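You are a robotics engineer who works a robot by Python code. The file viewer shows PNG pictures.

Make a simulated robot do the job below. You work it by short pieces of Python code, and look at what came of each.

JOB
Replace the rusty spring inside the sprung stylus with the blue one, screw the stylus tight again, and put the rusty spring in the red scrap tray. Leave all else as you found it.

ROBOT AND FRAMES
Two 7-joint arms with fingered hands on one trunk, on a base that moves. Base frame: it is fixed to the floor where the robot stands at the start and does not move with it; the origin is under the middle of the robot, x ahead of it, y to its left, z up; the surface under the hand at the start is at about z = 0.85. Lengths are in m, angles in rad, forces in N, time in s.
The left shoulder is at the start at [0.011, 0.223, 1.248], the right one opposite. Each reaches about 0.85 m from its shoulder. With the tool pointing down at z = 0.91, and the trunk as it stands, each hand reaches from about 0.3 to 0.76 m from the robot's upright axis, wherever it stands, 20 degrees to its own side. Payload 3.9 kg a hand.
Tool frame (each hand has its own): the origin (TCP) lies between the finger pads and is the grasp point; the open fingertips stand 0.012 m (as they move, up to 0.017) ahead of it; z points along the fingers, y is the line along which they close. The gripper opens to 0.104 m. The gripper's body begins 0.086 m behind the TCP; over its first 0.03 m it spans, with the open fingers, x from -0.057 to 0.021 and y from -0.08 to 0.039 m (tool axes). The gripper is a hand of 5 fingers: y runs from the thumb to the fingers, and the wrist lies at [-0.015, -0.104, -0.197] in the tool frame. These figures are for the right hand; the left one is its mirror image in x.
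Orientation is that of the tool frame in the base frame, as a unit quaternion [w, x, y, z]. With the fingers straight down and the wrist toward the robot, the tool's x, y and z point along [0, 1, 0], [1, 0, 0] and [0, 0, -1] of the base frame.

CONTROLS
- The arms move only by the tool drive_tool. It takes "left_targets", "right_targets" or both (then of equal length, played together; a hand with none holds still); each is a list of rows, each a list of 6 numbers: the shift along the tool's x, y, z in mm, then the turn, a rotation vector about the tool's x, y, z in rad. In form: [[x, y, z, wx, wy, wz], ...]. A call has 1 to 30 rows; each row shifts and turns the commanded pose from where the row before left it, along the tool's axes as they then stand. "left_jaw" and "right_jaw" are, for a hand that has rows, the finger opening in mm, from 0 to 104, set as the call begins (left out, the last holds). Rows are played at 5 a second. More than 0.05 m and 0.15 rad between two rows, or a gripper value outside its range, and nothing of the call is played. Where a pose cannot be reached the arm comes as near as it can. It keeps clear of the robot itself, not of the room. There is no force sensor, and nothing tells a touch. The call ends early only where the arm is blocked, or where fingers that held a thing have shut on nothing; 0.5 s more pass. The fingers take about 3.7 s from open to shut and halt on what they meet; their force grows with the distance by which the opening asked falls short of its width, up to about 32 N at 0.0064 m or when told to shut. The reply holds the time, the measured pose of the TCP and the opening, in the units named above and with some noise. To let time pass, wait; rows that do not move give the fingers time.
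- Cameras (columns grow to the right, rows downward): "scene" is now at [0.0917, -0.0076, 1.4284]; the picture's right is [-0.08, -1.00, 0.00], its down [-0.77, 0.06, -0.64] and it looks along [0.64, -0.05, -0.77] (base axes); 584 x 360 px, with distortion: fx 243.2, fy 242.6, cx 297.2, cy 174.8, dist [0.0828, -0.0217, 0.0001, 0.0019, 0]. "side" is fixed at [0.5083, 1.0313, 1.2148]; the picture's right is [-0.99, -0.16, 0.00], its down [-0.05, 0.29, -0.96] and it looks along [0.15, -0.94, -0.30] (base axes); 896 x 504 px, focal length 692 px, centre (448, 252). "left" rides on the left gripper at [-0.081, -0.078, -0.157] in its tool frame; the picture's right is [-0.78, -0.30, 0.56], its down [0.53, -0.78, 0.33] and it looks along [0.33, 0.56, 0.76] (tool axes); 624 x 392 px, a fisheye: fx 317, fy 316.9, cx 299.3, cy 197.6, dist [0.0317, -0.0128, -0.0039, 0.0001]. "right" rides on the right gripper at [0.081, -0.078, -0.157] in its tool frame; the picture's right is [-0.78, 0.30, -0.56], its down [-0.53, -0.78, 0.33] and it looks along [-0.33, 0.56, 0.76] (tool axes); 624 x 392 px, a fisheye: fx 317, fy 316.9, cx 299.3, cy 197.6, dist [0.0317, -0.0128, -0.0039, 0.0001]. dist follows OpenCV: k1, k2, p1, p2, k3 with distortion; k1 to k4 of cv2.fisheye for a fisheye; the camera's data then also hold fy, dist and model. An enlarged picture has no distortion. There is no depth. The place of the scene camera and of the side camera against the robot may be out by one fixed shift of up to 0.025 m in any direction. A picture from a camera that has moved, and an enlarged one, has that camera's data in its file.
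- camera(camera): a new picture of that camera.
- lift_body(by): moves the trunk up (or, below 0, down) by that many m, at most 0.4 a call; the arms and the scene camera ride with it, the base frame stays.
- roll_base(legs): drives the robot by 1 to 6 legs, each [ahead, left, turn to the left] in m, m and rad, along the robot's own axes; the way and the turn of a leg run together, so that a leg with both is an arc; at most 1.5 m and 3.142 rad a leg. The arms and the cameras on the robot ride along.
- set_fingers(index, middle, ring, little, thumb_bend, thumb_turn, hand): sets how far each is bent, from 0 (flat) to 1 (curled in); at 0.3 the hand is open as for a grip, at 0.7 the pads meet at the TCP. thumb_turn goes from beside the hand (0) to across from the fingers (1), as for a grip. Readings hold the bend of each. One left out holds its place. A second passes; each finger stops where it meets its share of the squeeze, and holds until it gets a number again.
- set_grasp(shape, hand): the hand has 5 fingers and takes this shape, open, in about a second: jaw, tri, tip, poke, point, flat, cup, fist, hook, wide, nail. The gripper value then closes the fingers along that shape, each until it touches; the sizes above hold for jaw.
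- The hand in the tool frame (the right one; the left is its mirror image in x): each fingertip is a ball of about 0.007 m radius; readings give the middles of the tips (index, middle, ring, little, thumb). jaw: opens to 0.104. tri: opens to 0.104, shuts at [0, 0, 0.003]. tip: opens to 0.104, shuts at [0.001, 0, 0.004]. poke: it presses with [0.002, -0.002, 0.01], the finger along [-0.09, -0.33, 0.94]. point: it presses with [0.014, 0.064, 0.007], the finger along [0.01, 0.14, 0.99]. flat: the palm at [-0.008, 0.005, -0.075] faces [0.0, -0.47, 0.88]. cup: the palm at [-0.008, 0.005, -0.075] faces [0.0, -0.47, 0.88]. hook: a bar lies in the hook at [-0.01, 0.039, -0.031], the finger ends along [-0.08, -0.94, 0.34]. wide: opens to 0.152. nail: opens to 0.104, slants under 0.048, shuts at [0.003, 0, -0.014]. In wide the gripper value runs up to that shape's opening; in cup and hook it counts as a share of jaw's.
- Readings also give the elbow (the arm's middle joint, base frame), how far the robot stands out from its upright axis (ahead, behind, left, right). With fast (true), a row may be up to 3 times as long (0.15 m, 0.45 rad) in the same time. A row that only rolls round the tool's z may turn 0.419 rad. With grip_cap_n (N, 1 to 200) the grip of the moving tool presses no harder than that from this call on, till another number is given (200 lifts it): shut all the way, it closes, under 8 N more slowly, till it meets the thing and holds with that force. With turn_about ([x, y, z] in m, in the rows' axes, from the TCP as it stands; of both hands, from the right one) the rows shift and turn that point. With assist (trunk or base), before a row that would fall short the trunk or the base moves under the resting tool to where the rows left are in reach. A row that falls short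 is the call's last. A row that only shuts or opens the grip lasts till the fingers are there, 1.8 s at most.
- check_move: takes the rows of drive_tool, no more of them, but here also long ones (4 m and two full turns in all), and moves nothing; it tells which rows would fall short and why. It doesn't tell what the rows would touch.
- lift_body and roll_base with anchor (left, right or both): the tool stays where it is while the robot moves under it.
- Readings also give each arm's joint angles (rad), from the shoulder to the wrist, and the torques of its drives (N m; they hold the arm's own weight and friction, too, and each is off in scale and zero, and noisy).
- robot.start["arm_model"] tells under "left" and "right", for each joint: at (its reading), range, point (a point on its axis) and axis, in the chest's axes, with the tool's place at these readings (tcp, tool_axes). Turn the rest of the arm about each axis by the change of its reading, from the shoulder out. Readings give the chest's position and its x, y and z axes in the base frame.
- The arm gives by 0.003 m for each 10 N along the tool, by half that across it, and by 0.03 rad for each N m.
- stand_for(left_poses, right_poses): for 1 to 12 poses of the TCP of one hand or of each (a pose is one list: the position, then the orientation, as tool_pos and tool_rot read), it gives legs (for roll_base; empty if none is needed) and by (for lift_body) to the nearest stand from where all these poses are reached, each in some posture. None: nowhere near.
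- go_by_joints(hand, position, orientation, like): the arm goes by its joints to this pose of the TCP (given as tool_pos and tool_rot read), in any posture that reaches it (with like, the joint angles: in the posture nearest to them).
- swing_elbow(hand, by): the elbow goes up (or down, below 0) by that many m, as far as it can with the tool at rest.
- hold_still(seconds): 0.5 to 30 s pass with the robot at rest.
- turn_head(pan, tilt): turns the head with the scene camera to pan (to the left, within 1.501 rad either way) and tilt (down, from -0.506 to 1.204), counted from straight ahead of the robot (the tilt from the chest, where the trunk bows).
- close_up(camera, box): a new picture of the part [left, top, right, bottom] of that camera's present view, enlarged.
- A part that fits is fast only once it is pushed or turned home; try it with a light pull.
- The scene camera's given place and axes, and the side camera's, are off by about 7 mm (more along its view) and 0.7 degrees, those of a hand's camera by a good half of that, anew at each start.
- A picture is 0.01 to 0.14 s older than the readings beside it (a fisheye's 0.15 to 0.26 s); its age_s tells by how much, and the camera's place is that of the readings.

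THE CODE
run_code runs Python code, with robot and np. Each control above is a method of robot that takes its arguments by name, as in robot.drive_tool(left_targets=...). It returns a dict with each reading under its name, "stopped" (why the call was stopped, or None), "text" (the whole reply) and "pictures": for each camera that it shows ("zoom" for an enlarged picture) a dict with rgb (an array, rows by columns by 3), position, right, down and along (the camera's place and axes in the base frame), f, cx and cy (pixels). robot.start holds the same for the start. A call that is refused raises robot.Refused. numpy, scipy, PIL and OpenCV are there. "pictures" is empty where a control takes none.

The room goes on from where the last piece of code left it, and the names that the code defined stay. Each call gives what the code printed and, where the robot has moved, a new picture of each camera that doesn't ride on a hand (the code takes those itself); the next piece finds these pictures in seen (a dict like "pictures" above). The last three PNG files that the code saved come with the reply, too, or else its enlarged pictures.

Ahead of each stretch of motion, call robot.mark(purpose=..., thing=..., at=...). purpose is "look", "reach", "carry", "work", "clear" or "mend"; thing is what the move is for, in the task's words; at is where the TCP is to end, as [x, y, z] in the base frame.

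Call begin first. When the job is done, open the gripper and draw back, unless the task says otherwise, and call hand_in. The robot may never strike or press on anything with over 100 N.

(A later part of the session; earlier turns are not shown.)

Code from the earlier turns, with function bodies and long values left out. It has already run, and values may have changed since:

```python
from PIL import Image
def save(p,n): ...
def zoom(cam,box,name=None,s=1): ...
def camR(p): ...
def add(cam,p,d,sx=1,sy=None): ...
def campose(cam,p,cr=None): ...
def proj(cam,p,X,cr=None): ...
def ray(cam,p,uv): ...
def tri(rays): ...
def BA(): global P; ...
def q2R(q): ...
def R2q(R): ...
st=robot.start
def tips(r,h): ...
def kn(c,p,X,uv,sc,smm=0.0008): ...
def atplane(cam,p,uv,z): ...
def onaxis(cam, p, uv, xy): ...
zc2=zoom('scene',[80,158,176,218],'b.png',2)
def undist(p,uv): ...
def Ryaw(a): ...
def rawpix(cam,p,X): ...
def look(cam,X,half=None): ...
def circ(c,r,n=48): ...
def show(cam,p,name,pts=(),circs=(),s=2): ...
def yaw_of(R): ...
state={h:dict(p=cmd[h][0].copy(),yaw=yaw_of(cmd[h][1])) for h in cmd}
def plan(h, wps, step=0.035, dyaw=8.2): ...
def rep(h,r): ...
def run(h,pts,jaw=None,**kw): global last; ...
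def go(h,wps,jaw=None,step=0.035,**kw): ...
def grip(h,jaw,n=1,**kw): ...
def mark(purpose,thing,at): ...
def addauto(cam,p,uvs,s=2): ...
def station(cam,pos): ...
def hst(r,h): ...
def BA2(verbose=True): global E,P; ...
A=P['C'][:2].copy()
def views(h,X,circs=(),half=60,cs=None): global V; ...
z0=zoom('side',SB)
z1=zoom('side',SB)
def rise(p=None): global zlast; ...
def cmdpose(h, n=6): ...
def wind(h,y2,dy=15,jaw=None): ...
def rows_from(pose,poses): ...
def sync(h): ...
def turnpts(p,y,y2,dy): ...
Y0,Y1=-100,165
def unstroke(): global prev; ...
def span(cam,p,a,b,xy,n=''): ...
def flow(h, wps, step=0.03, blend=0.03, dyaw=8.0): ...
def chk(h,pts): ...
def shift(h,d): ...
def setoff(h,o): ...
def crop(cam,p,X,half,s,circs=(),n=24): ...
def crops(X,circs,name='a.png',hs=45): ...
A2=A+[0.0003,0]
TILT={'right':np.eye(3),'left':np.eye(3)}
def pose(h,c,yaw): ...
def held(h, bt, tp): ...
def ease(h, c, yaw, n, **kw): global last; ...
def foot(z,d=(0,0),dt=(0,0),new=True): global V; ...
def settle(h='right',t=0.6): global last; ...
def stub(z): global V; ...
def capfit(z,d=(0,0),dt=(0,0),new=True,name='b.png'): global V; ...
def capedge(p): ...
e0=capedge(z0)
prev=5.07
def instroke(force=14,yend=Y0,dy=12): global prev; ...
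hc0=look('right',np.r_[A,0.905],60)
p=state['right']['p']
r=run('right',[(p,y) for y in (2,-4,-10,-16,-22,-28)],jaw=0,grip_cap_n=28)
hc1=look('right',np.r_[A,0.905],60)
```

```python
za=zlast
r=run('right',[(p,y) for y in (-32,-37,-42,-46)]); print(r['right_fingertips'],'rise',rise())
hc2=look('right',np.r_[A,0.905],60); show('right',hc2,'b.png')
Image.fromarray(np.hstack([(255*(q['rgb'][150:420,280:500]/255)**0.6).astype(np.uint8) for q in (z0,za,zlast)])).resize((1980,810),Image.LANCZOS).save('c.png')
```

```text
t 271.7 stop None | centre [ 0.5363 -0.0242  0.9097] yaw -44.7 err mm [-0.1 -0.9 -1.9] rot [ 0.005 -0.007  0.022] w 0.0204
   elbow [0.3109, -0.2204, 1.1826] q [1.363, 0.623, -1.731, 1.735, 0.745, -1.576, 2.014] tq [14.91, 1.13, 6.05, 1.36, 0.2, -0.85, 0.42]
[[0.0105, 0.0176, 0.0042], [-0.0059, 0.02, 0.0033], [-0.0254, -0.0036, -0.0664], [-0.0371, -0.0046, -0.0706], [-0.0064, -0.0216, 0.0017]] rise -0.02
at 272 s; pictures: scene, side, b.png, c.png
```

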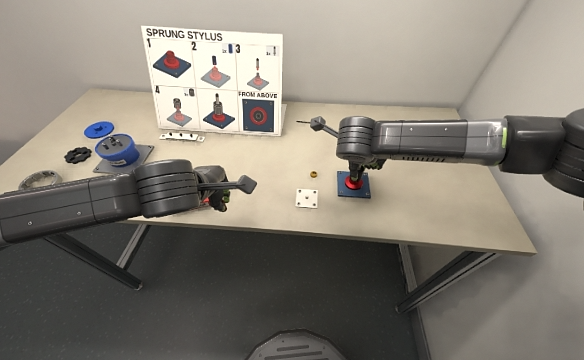

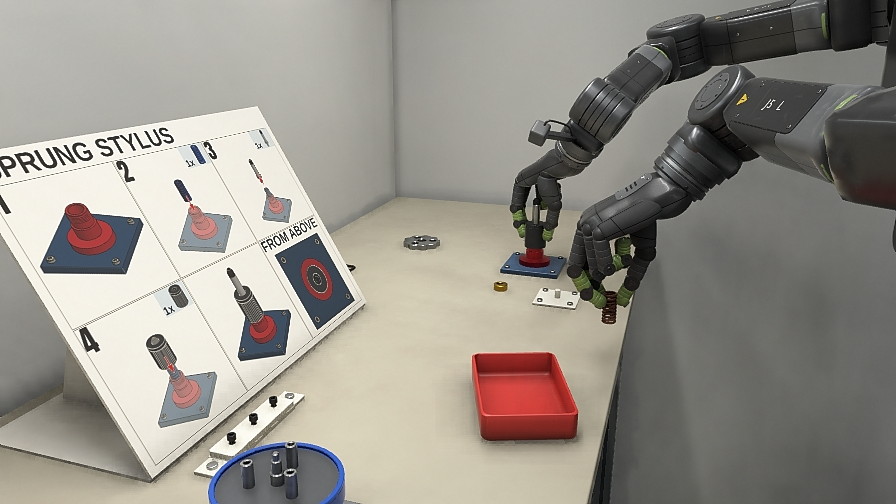

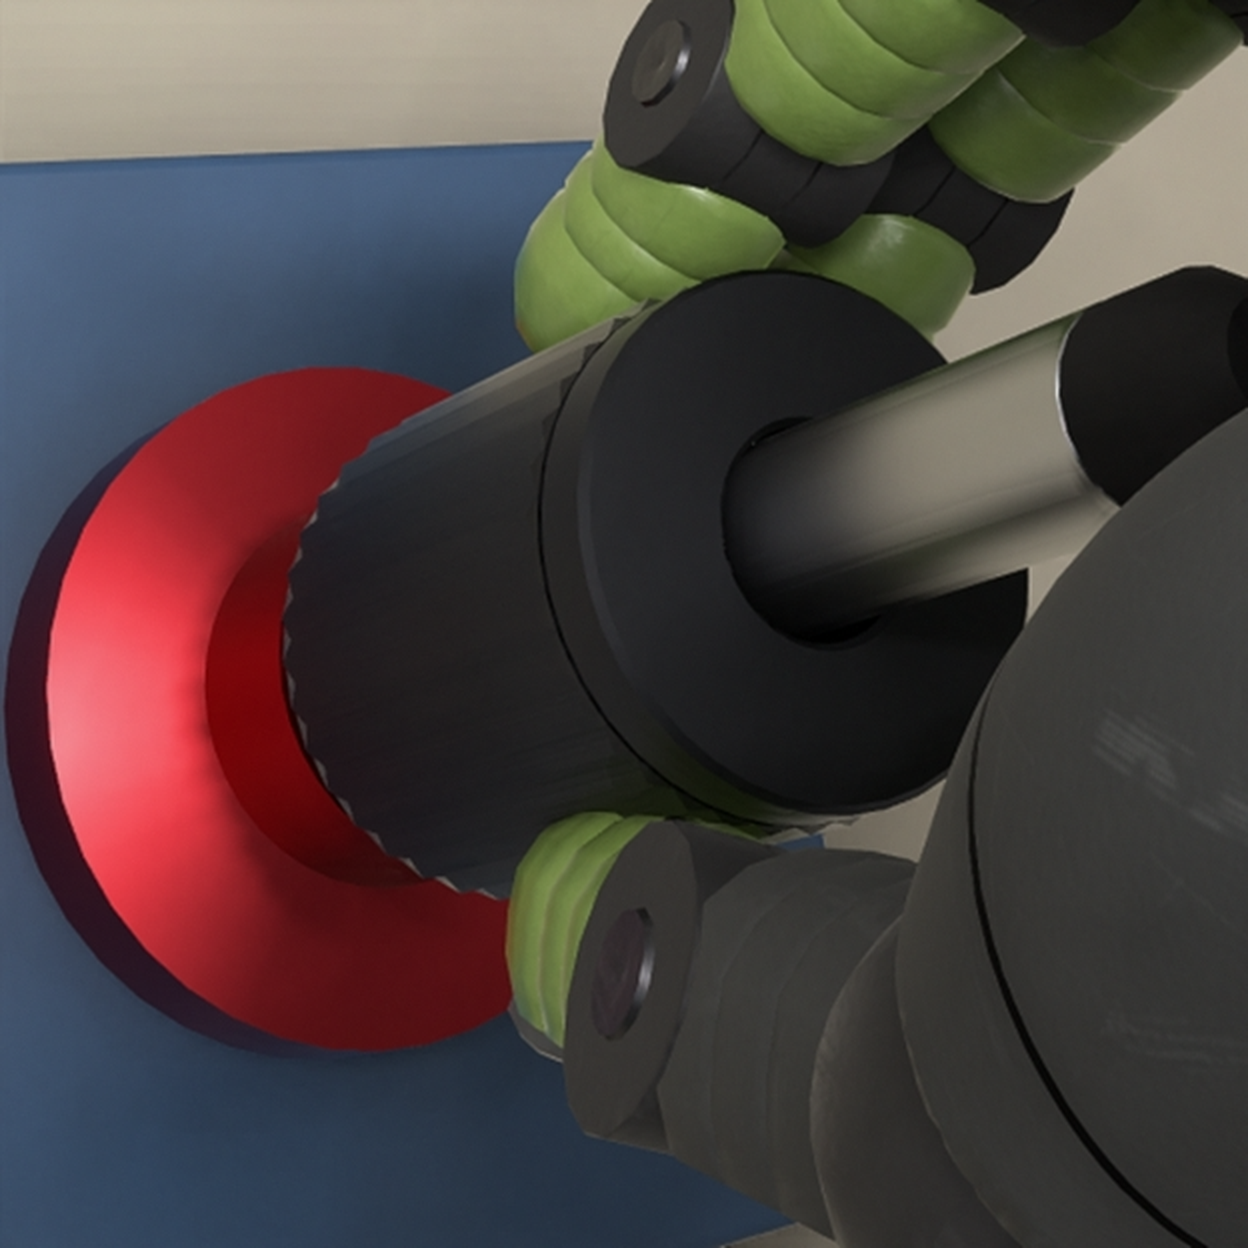

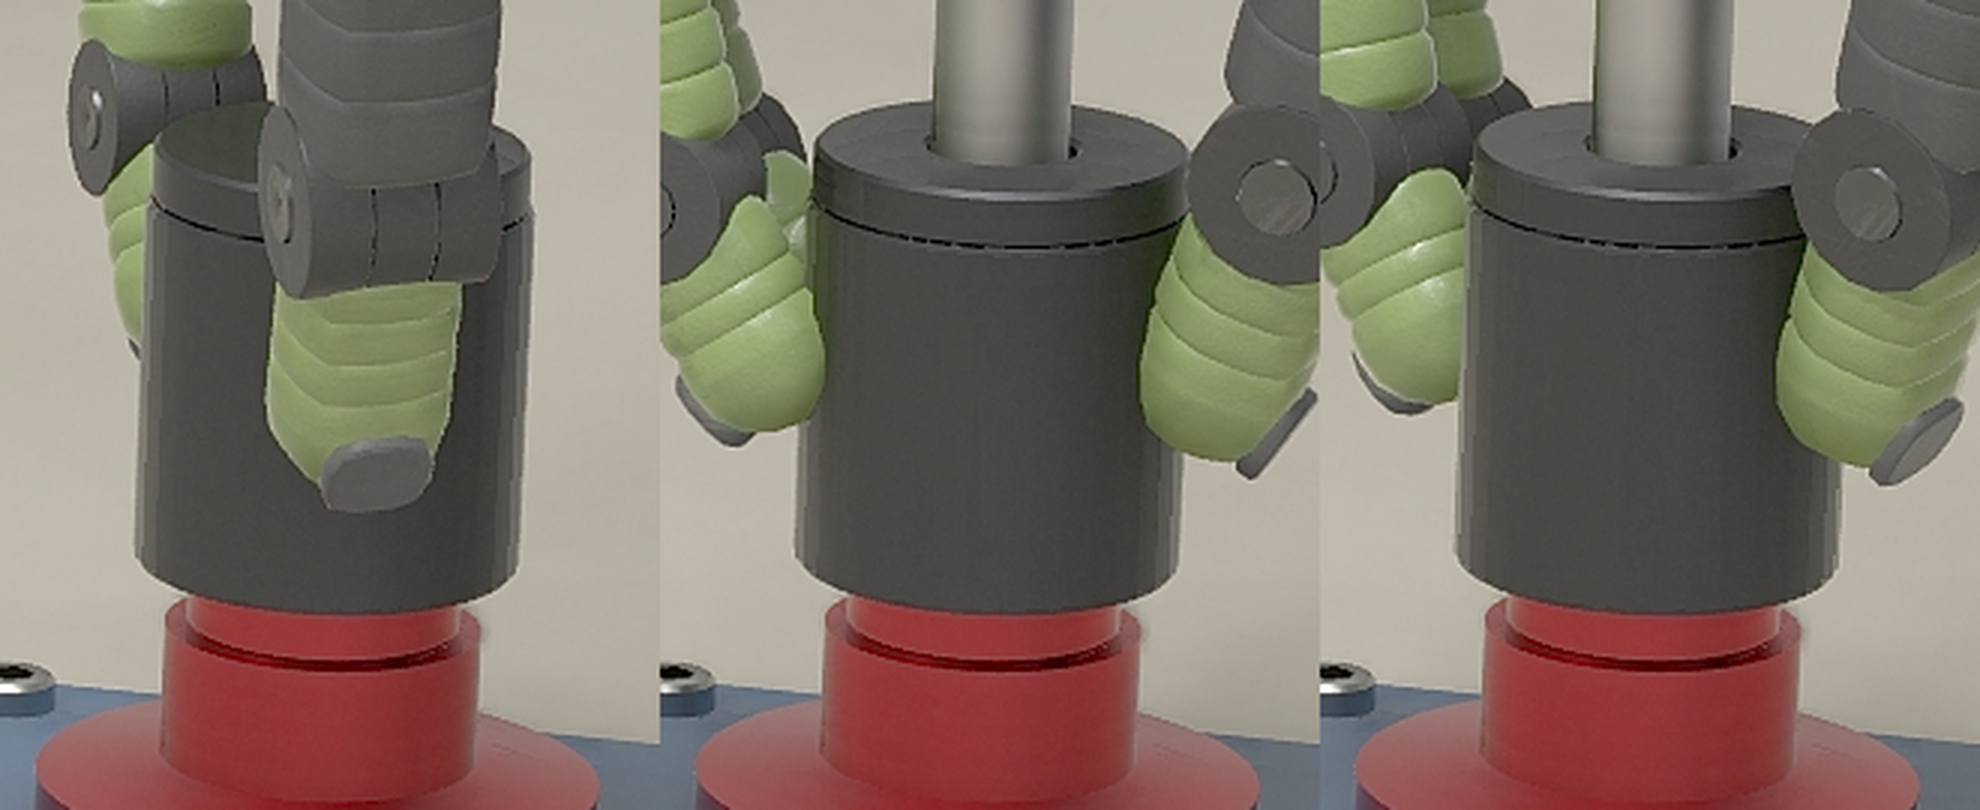

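```python
mark('clear','sprung stylus',[0.57,-0.05,1.06])
grip('right',52,grip_cap_n=200)
run('right',chk('right',flow('right',[(np.r_[A2,1.03],-44),([0.57,-0.05,1.06],-30)],step=0.025,blend=0.02)))
print('rise',rise())
cs=[tri([ray('scene',zc2,np.array(a)/2),ray('side',st['pictures']['side'],b)]) for a,b in [((872,135),(474,354)),((842,418),(552,353)),((219,538),(577,413)),((300,242),(481,414))]]
print(cs); TR=np.mean([c[0] for c in cs],0); print(TR)
mark('carry','rusty spring',np.r_[TR[:2],0.887])
run('left',chk('left',flow('left',[(np.r_[TR[:2],0.945],0),(np.r_[TR[:2],0.897],0)],step=0.025,blend=0.025)))
views('left',np.r_[TR[:2],0.875],[(np.r_[TR[:2],0.854],0.0078),(np.r_[TR[:2],0.865],0.0078)],cs=('left','side'))
```

```text
t 273.4 stop None | centre [ 0.5347 -0.0239  0.9084] yaw -45.7 err mm [-1.7 -0.6 -3.2] rot [0.006 0.002 0.005] w 0.0529
   elbow [0.3146, -0.2183, 1.1872] q [1.361, 0.616, -1.728, 1.724, 0.759, -1.588, 2.019] tq [15.5, 1.8, 5.86, 1.3, -0.56, -0.43, 0.06]
   tips [[0.0089, 0.0328, 0.0041], [-0.0077, 0.0332, 0.0034], [-0.0253, -0.0079, -0.0562], [-0.0357, -0.0079, -0.0624], [-0.001, -0.0352, 0.0031]] [0.5, 0.5, 0.96, 0.96, 0.51, 1.0]
t 275.9 stop None | centre [ 0.5691 -0.0493  1.0581] yaw -30.0 err mm [-0.9  0.7 -1.9] rot [ 0.004 -0.002  0.   ] w 0.0529
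   elbow [0.2942, -0.2563, 1.2556] q [1.607, 0.763, -1.595, 1.775, 0.946, -1.539, 1.55] tq [15.01, 0.66, 6.32, 0.26, -0.62, 0.06, 0.08]
rise -0.02
[(array([0.5858, 0.3598, 0.8779]), [np.float64(0.0001669866766919805), np.float64(0.00016698667669206923)]), (array([0.5026, 0.3435, 0.8776]), [np.float64(0.0006151144956132009), np.float64(0.0006151144956132535)]), (array([0.4791, 0.4653, 0.8781]), [np.float64(0.0005471449992956414), np.float64(0.000547144999295452)]), (array([0.5638, 0.4816, 0.8774]), [np.float64(0.0008886299229266607), np.float64(0.0008886299229267288)])]
[0.5328 0.4125 0.8778]
t 278.6 stop None | centre [0.5329 0.4118 0.8954] yaw -0.2 err mm [ 0.1 -0.7 -1.6] rot [ 0.003  0.    -0.003] w 0.0079
   elbow [0.2284, 0.6494, 1.1555] q [1.122, 0.929, -1.477, 1.836, 0.646, -1.044, 1.138] tq [14.35, 2.71, 8.07, 1.7, -0.35, 0.25, 0.19]
at 279 s; pictures: scene, side, a.png, b.png
```

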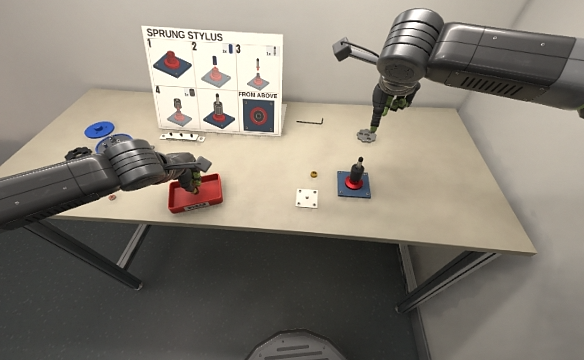

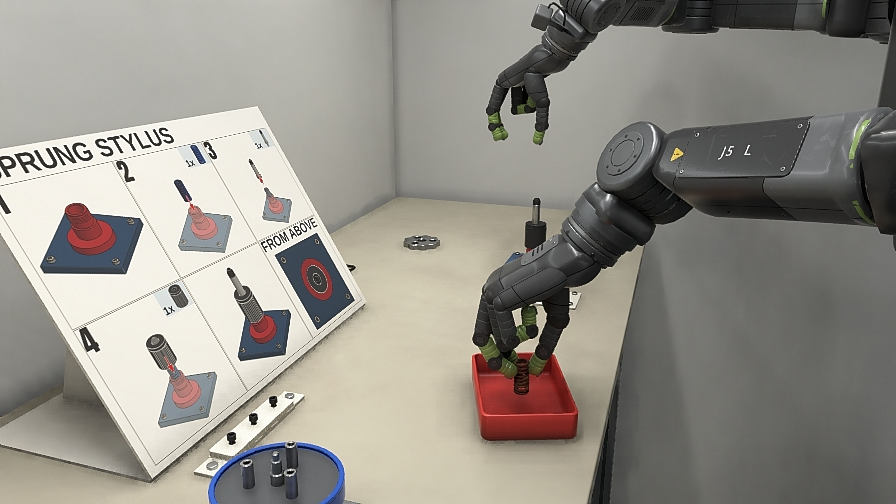

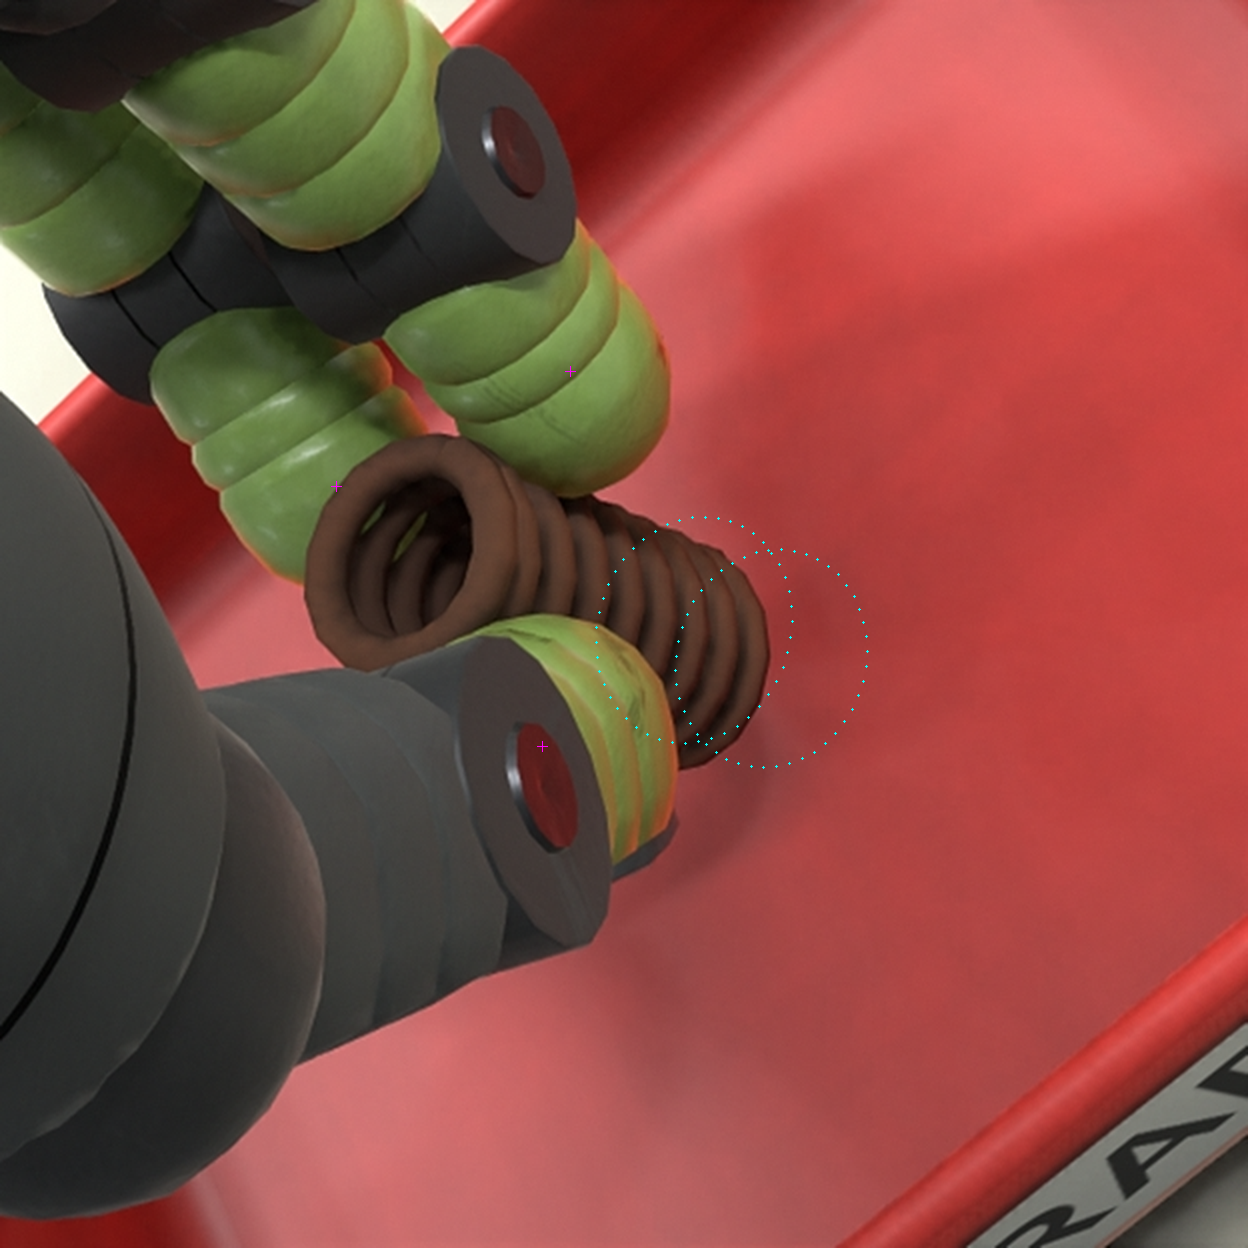

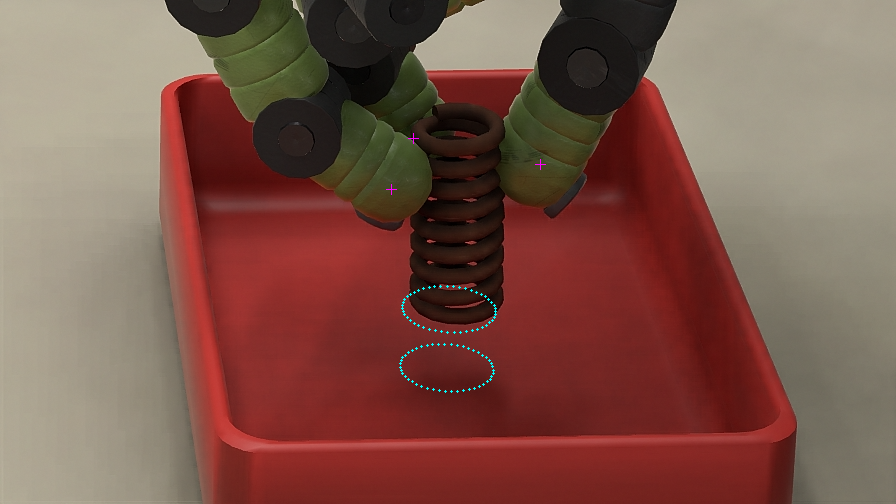

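```python
go('left',[(np.r_[TR[:2],0.8850],0,0.003)])
mark('clear','rusty spring',[0.46,0.41,1.02])
grip('left',36)
run('left',chk('left',flow('left',[(np.r_[TR[:2],0.96],0),([0.46,0.41,1.02],0)],step=0.025,blend=0.025)),jaw=60)
print('rise',rise())
a=look('side',np.r_[TR[:2],0.87],55); b=look('side',np.r_[A,0.91],48)
Image.fromarray(np.vstack([a['rgb'],b['rgb']])).save('a.png')
show('scene',look('scene',np.r_[A,0.9]),'b.png',[P['T']],[(P['C'],0.0165)])
show('scene',look('scene',np.r_[TR[:2],0.87]),'c.png',[c[0] for c in cs]);
```

```text
t 280.3 stop None | centre [0.5345 0.4115 0.8836] yaw -0.2 err mm [ 1.7 -1.  -1.4] rot [ 0.001 -0.001 -0.003] w 0.0079
   elbow [0.2331, 0.6507, 1.1506] q [1.098, 0.92, -1.48, 1.817, 0.62, -1.023, 1.147] tq [12.49, 3.68, 6.97, 0.82, -0.38, 0.28, 0.14]
t 282.1 stop None | centre [0.533  0.4115 0.8821] yaw -0.2 err mm [ 0.2 -1.  -2.9] rot [ 0.001 -0.001 -0.003] w 0.0369
   elbow [0.2331, 0.6507, 1.1506] q [1.096, 0.92, -1.48, 1.817, 0.618, -1.023, 1.148] tq [13.85, 3.64, 7.62, 1.47, -0.41, 0.33, 0.11]
   tips [[-0.0087, 0.0246, 0.0041], [0.0094, 0.0247, 0.004], [0.0252, -0.005, -0.0564], [0.0358, -0.0078, -0.0632], [0.0018, -0.0257, 0.0031]] [0.56, 0.56, 0.96, 0.97, 0.56, 1.0]
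t 284.5 stop None | centre [0.4594 0.409  1.0182] yaw -0.2 err mm [-0.6 -1.  -1.8] rot [ 0.001 -0.001 -0.003] w 0.0585
   elbow [0.1997, 0.6833, 1.2074] q [1.292, 1.11, -1.36, 2.234, 0.855, -1.333, 1.164] tq [11.78, 2.81, 7.37, 0.66, -0.41, 0.24, 0.07]
rise -0.02
at 284 s; pictures: scene, side, a.png, b.png, c.png
```

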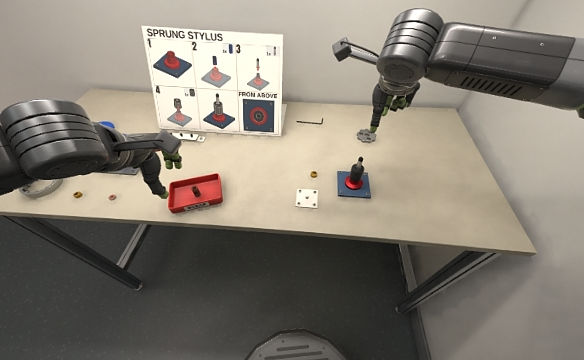

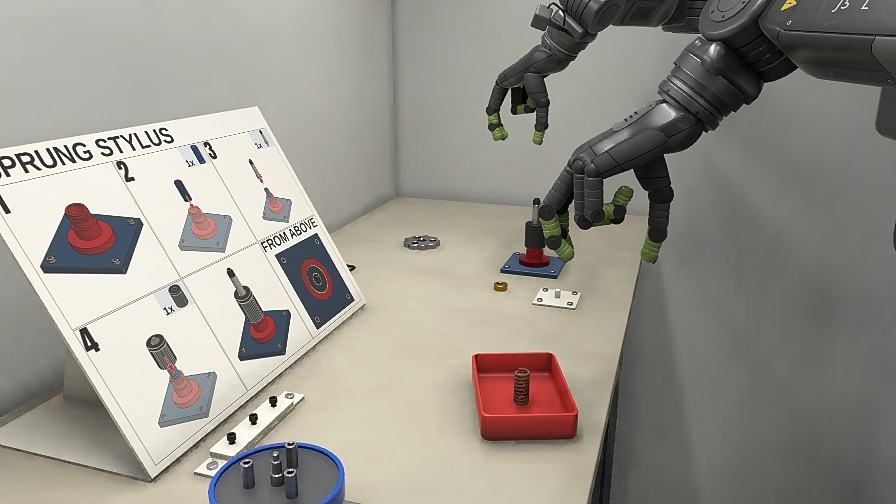

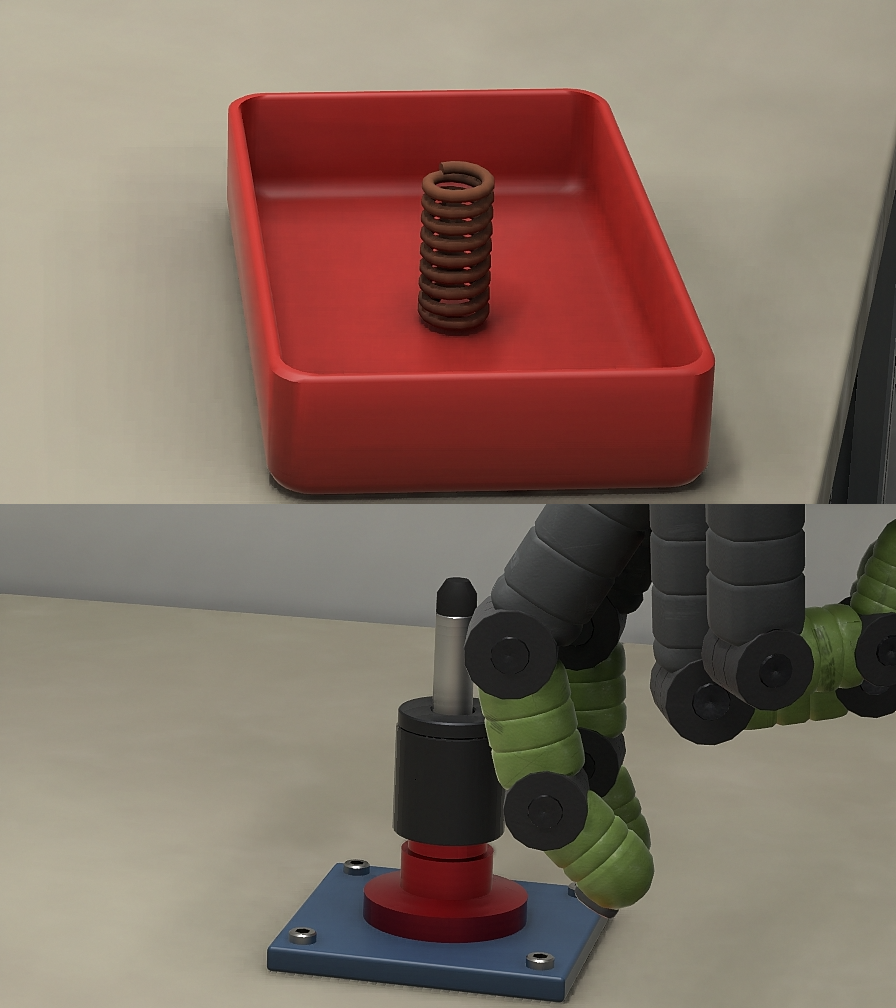

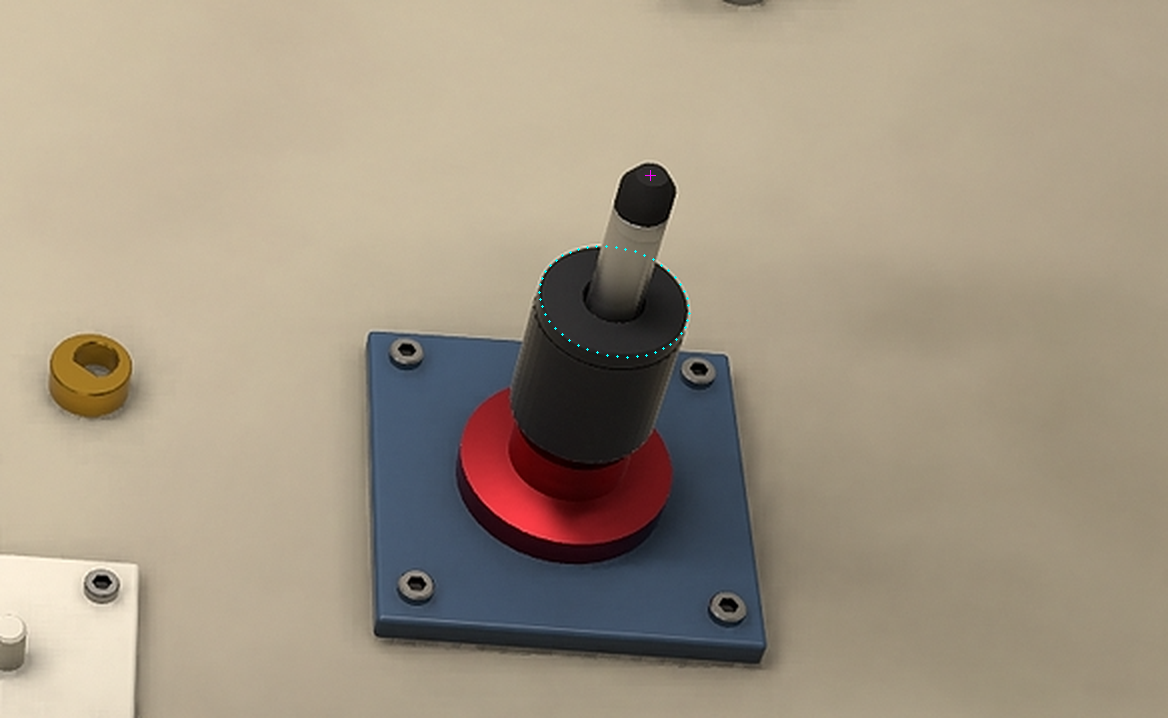

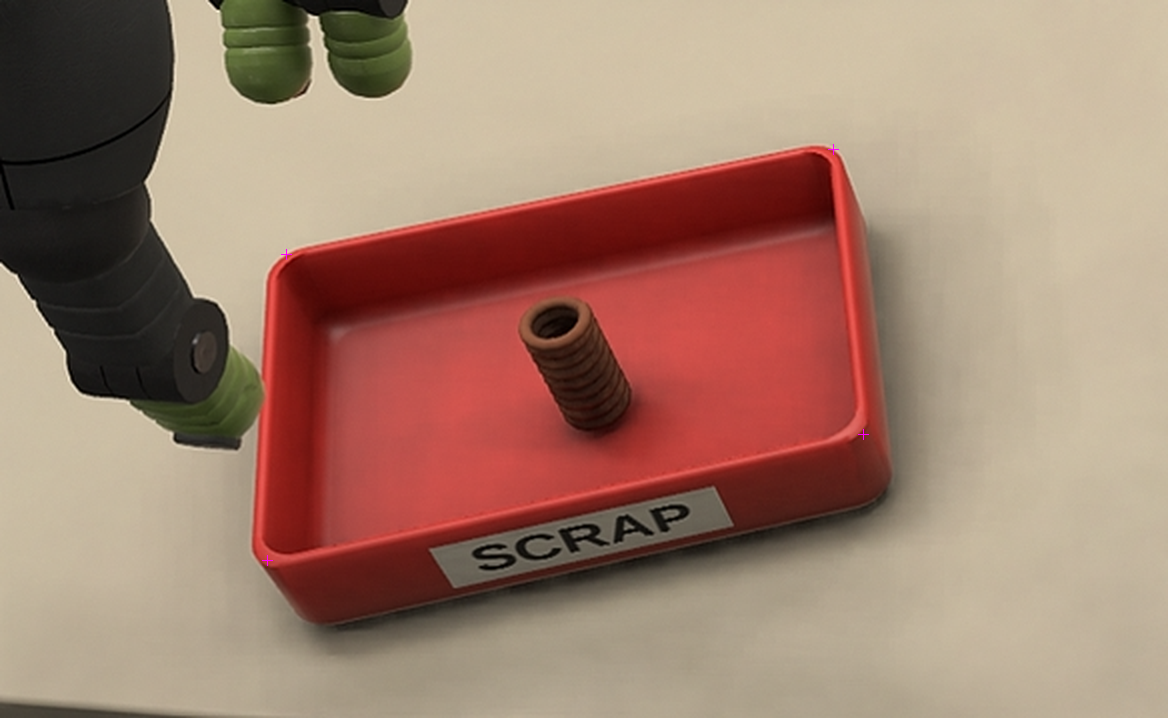

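Request:
hand_in()

```text
Handed in.
```

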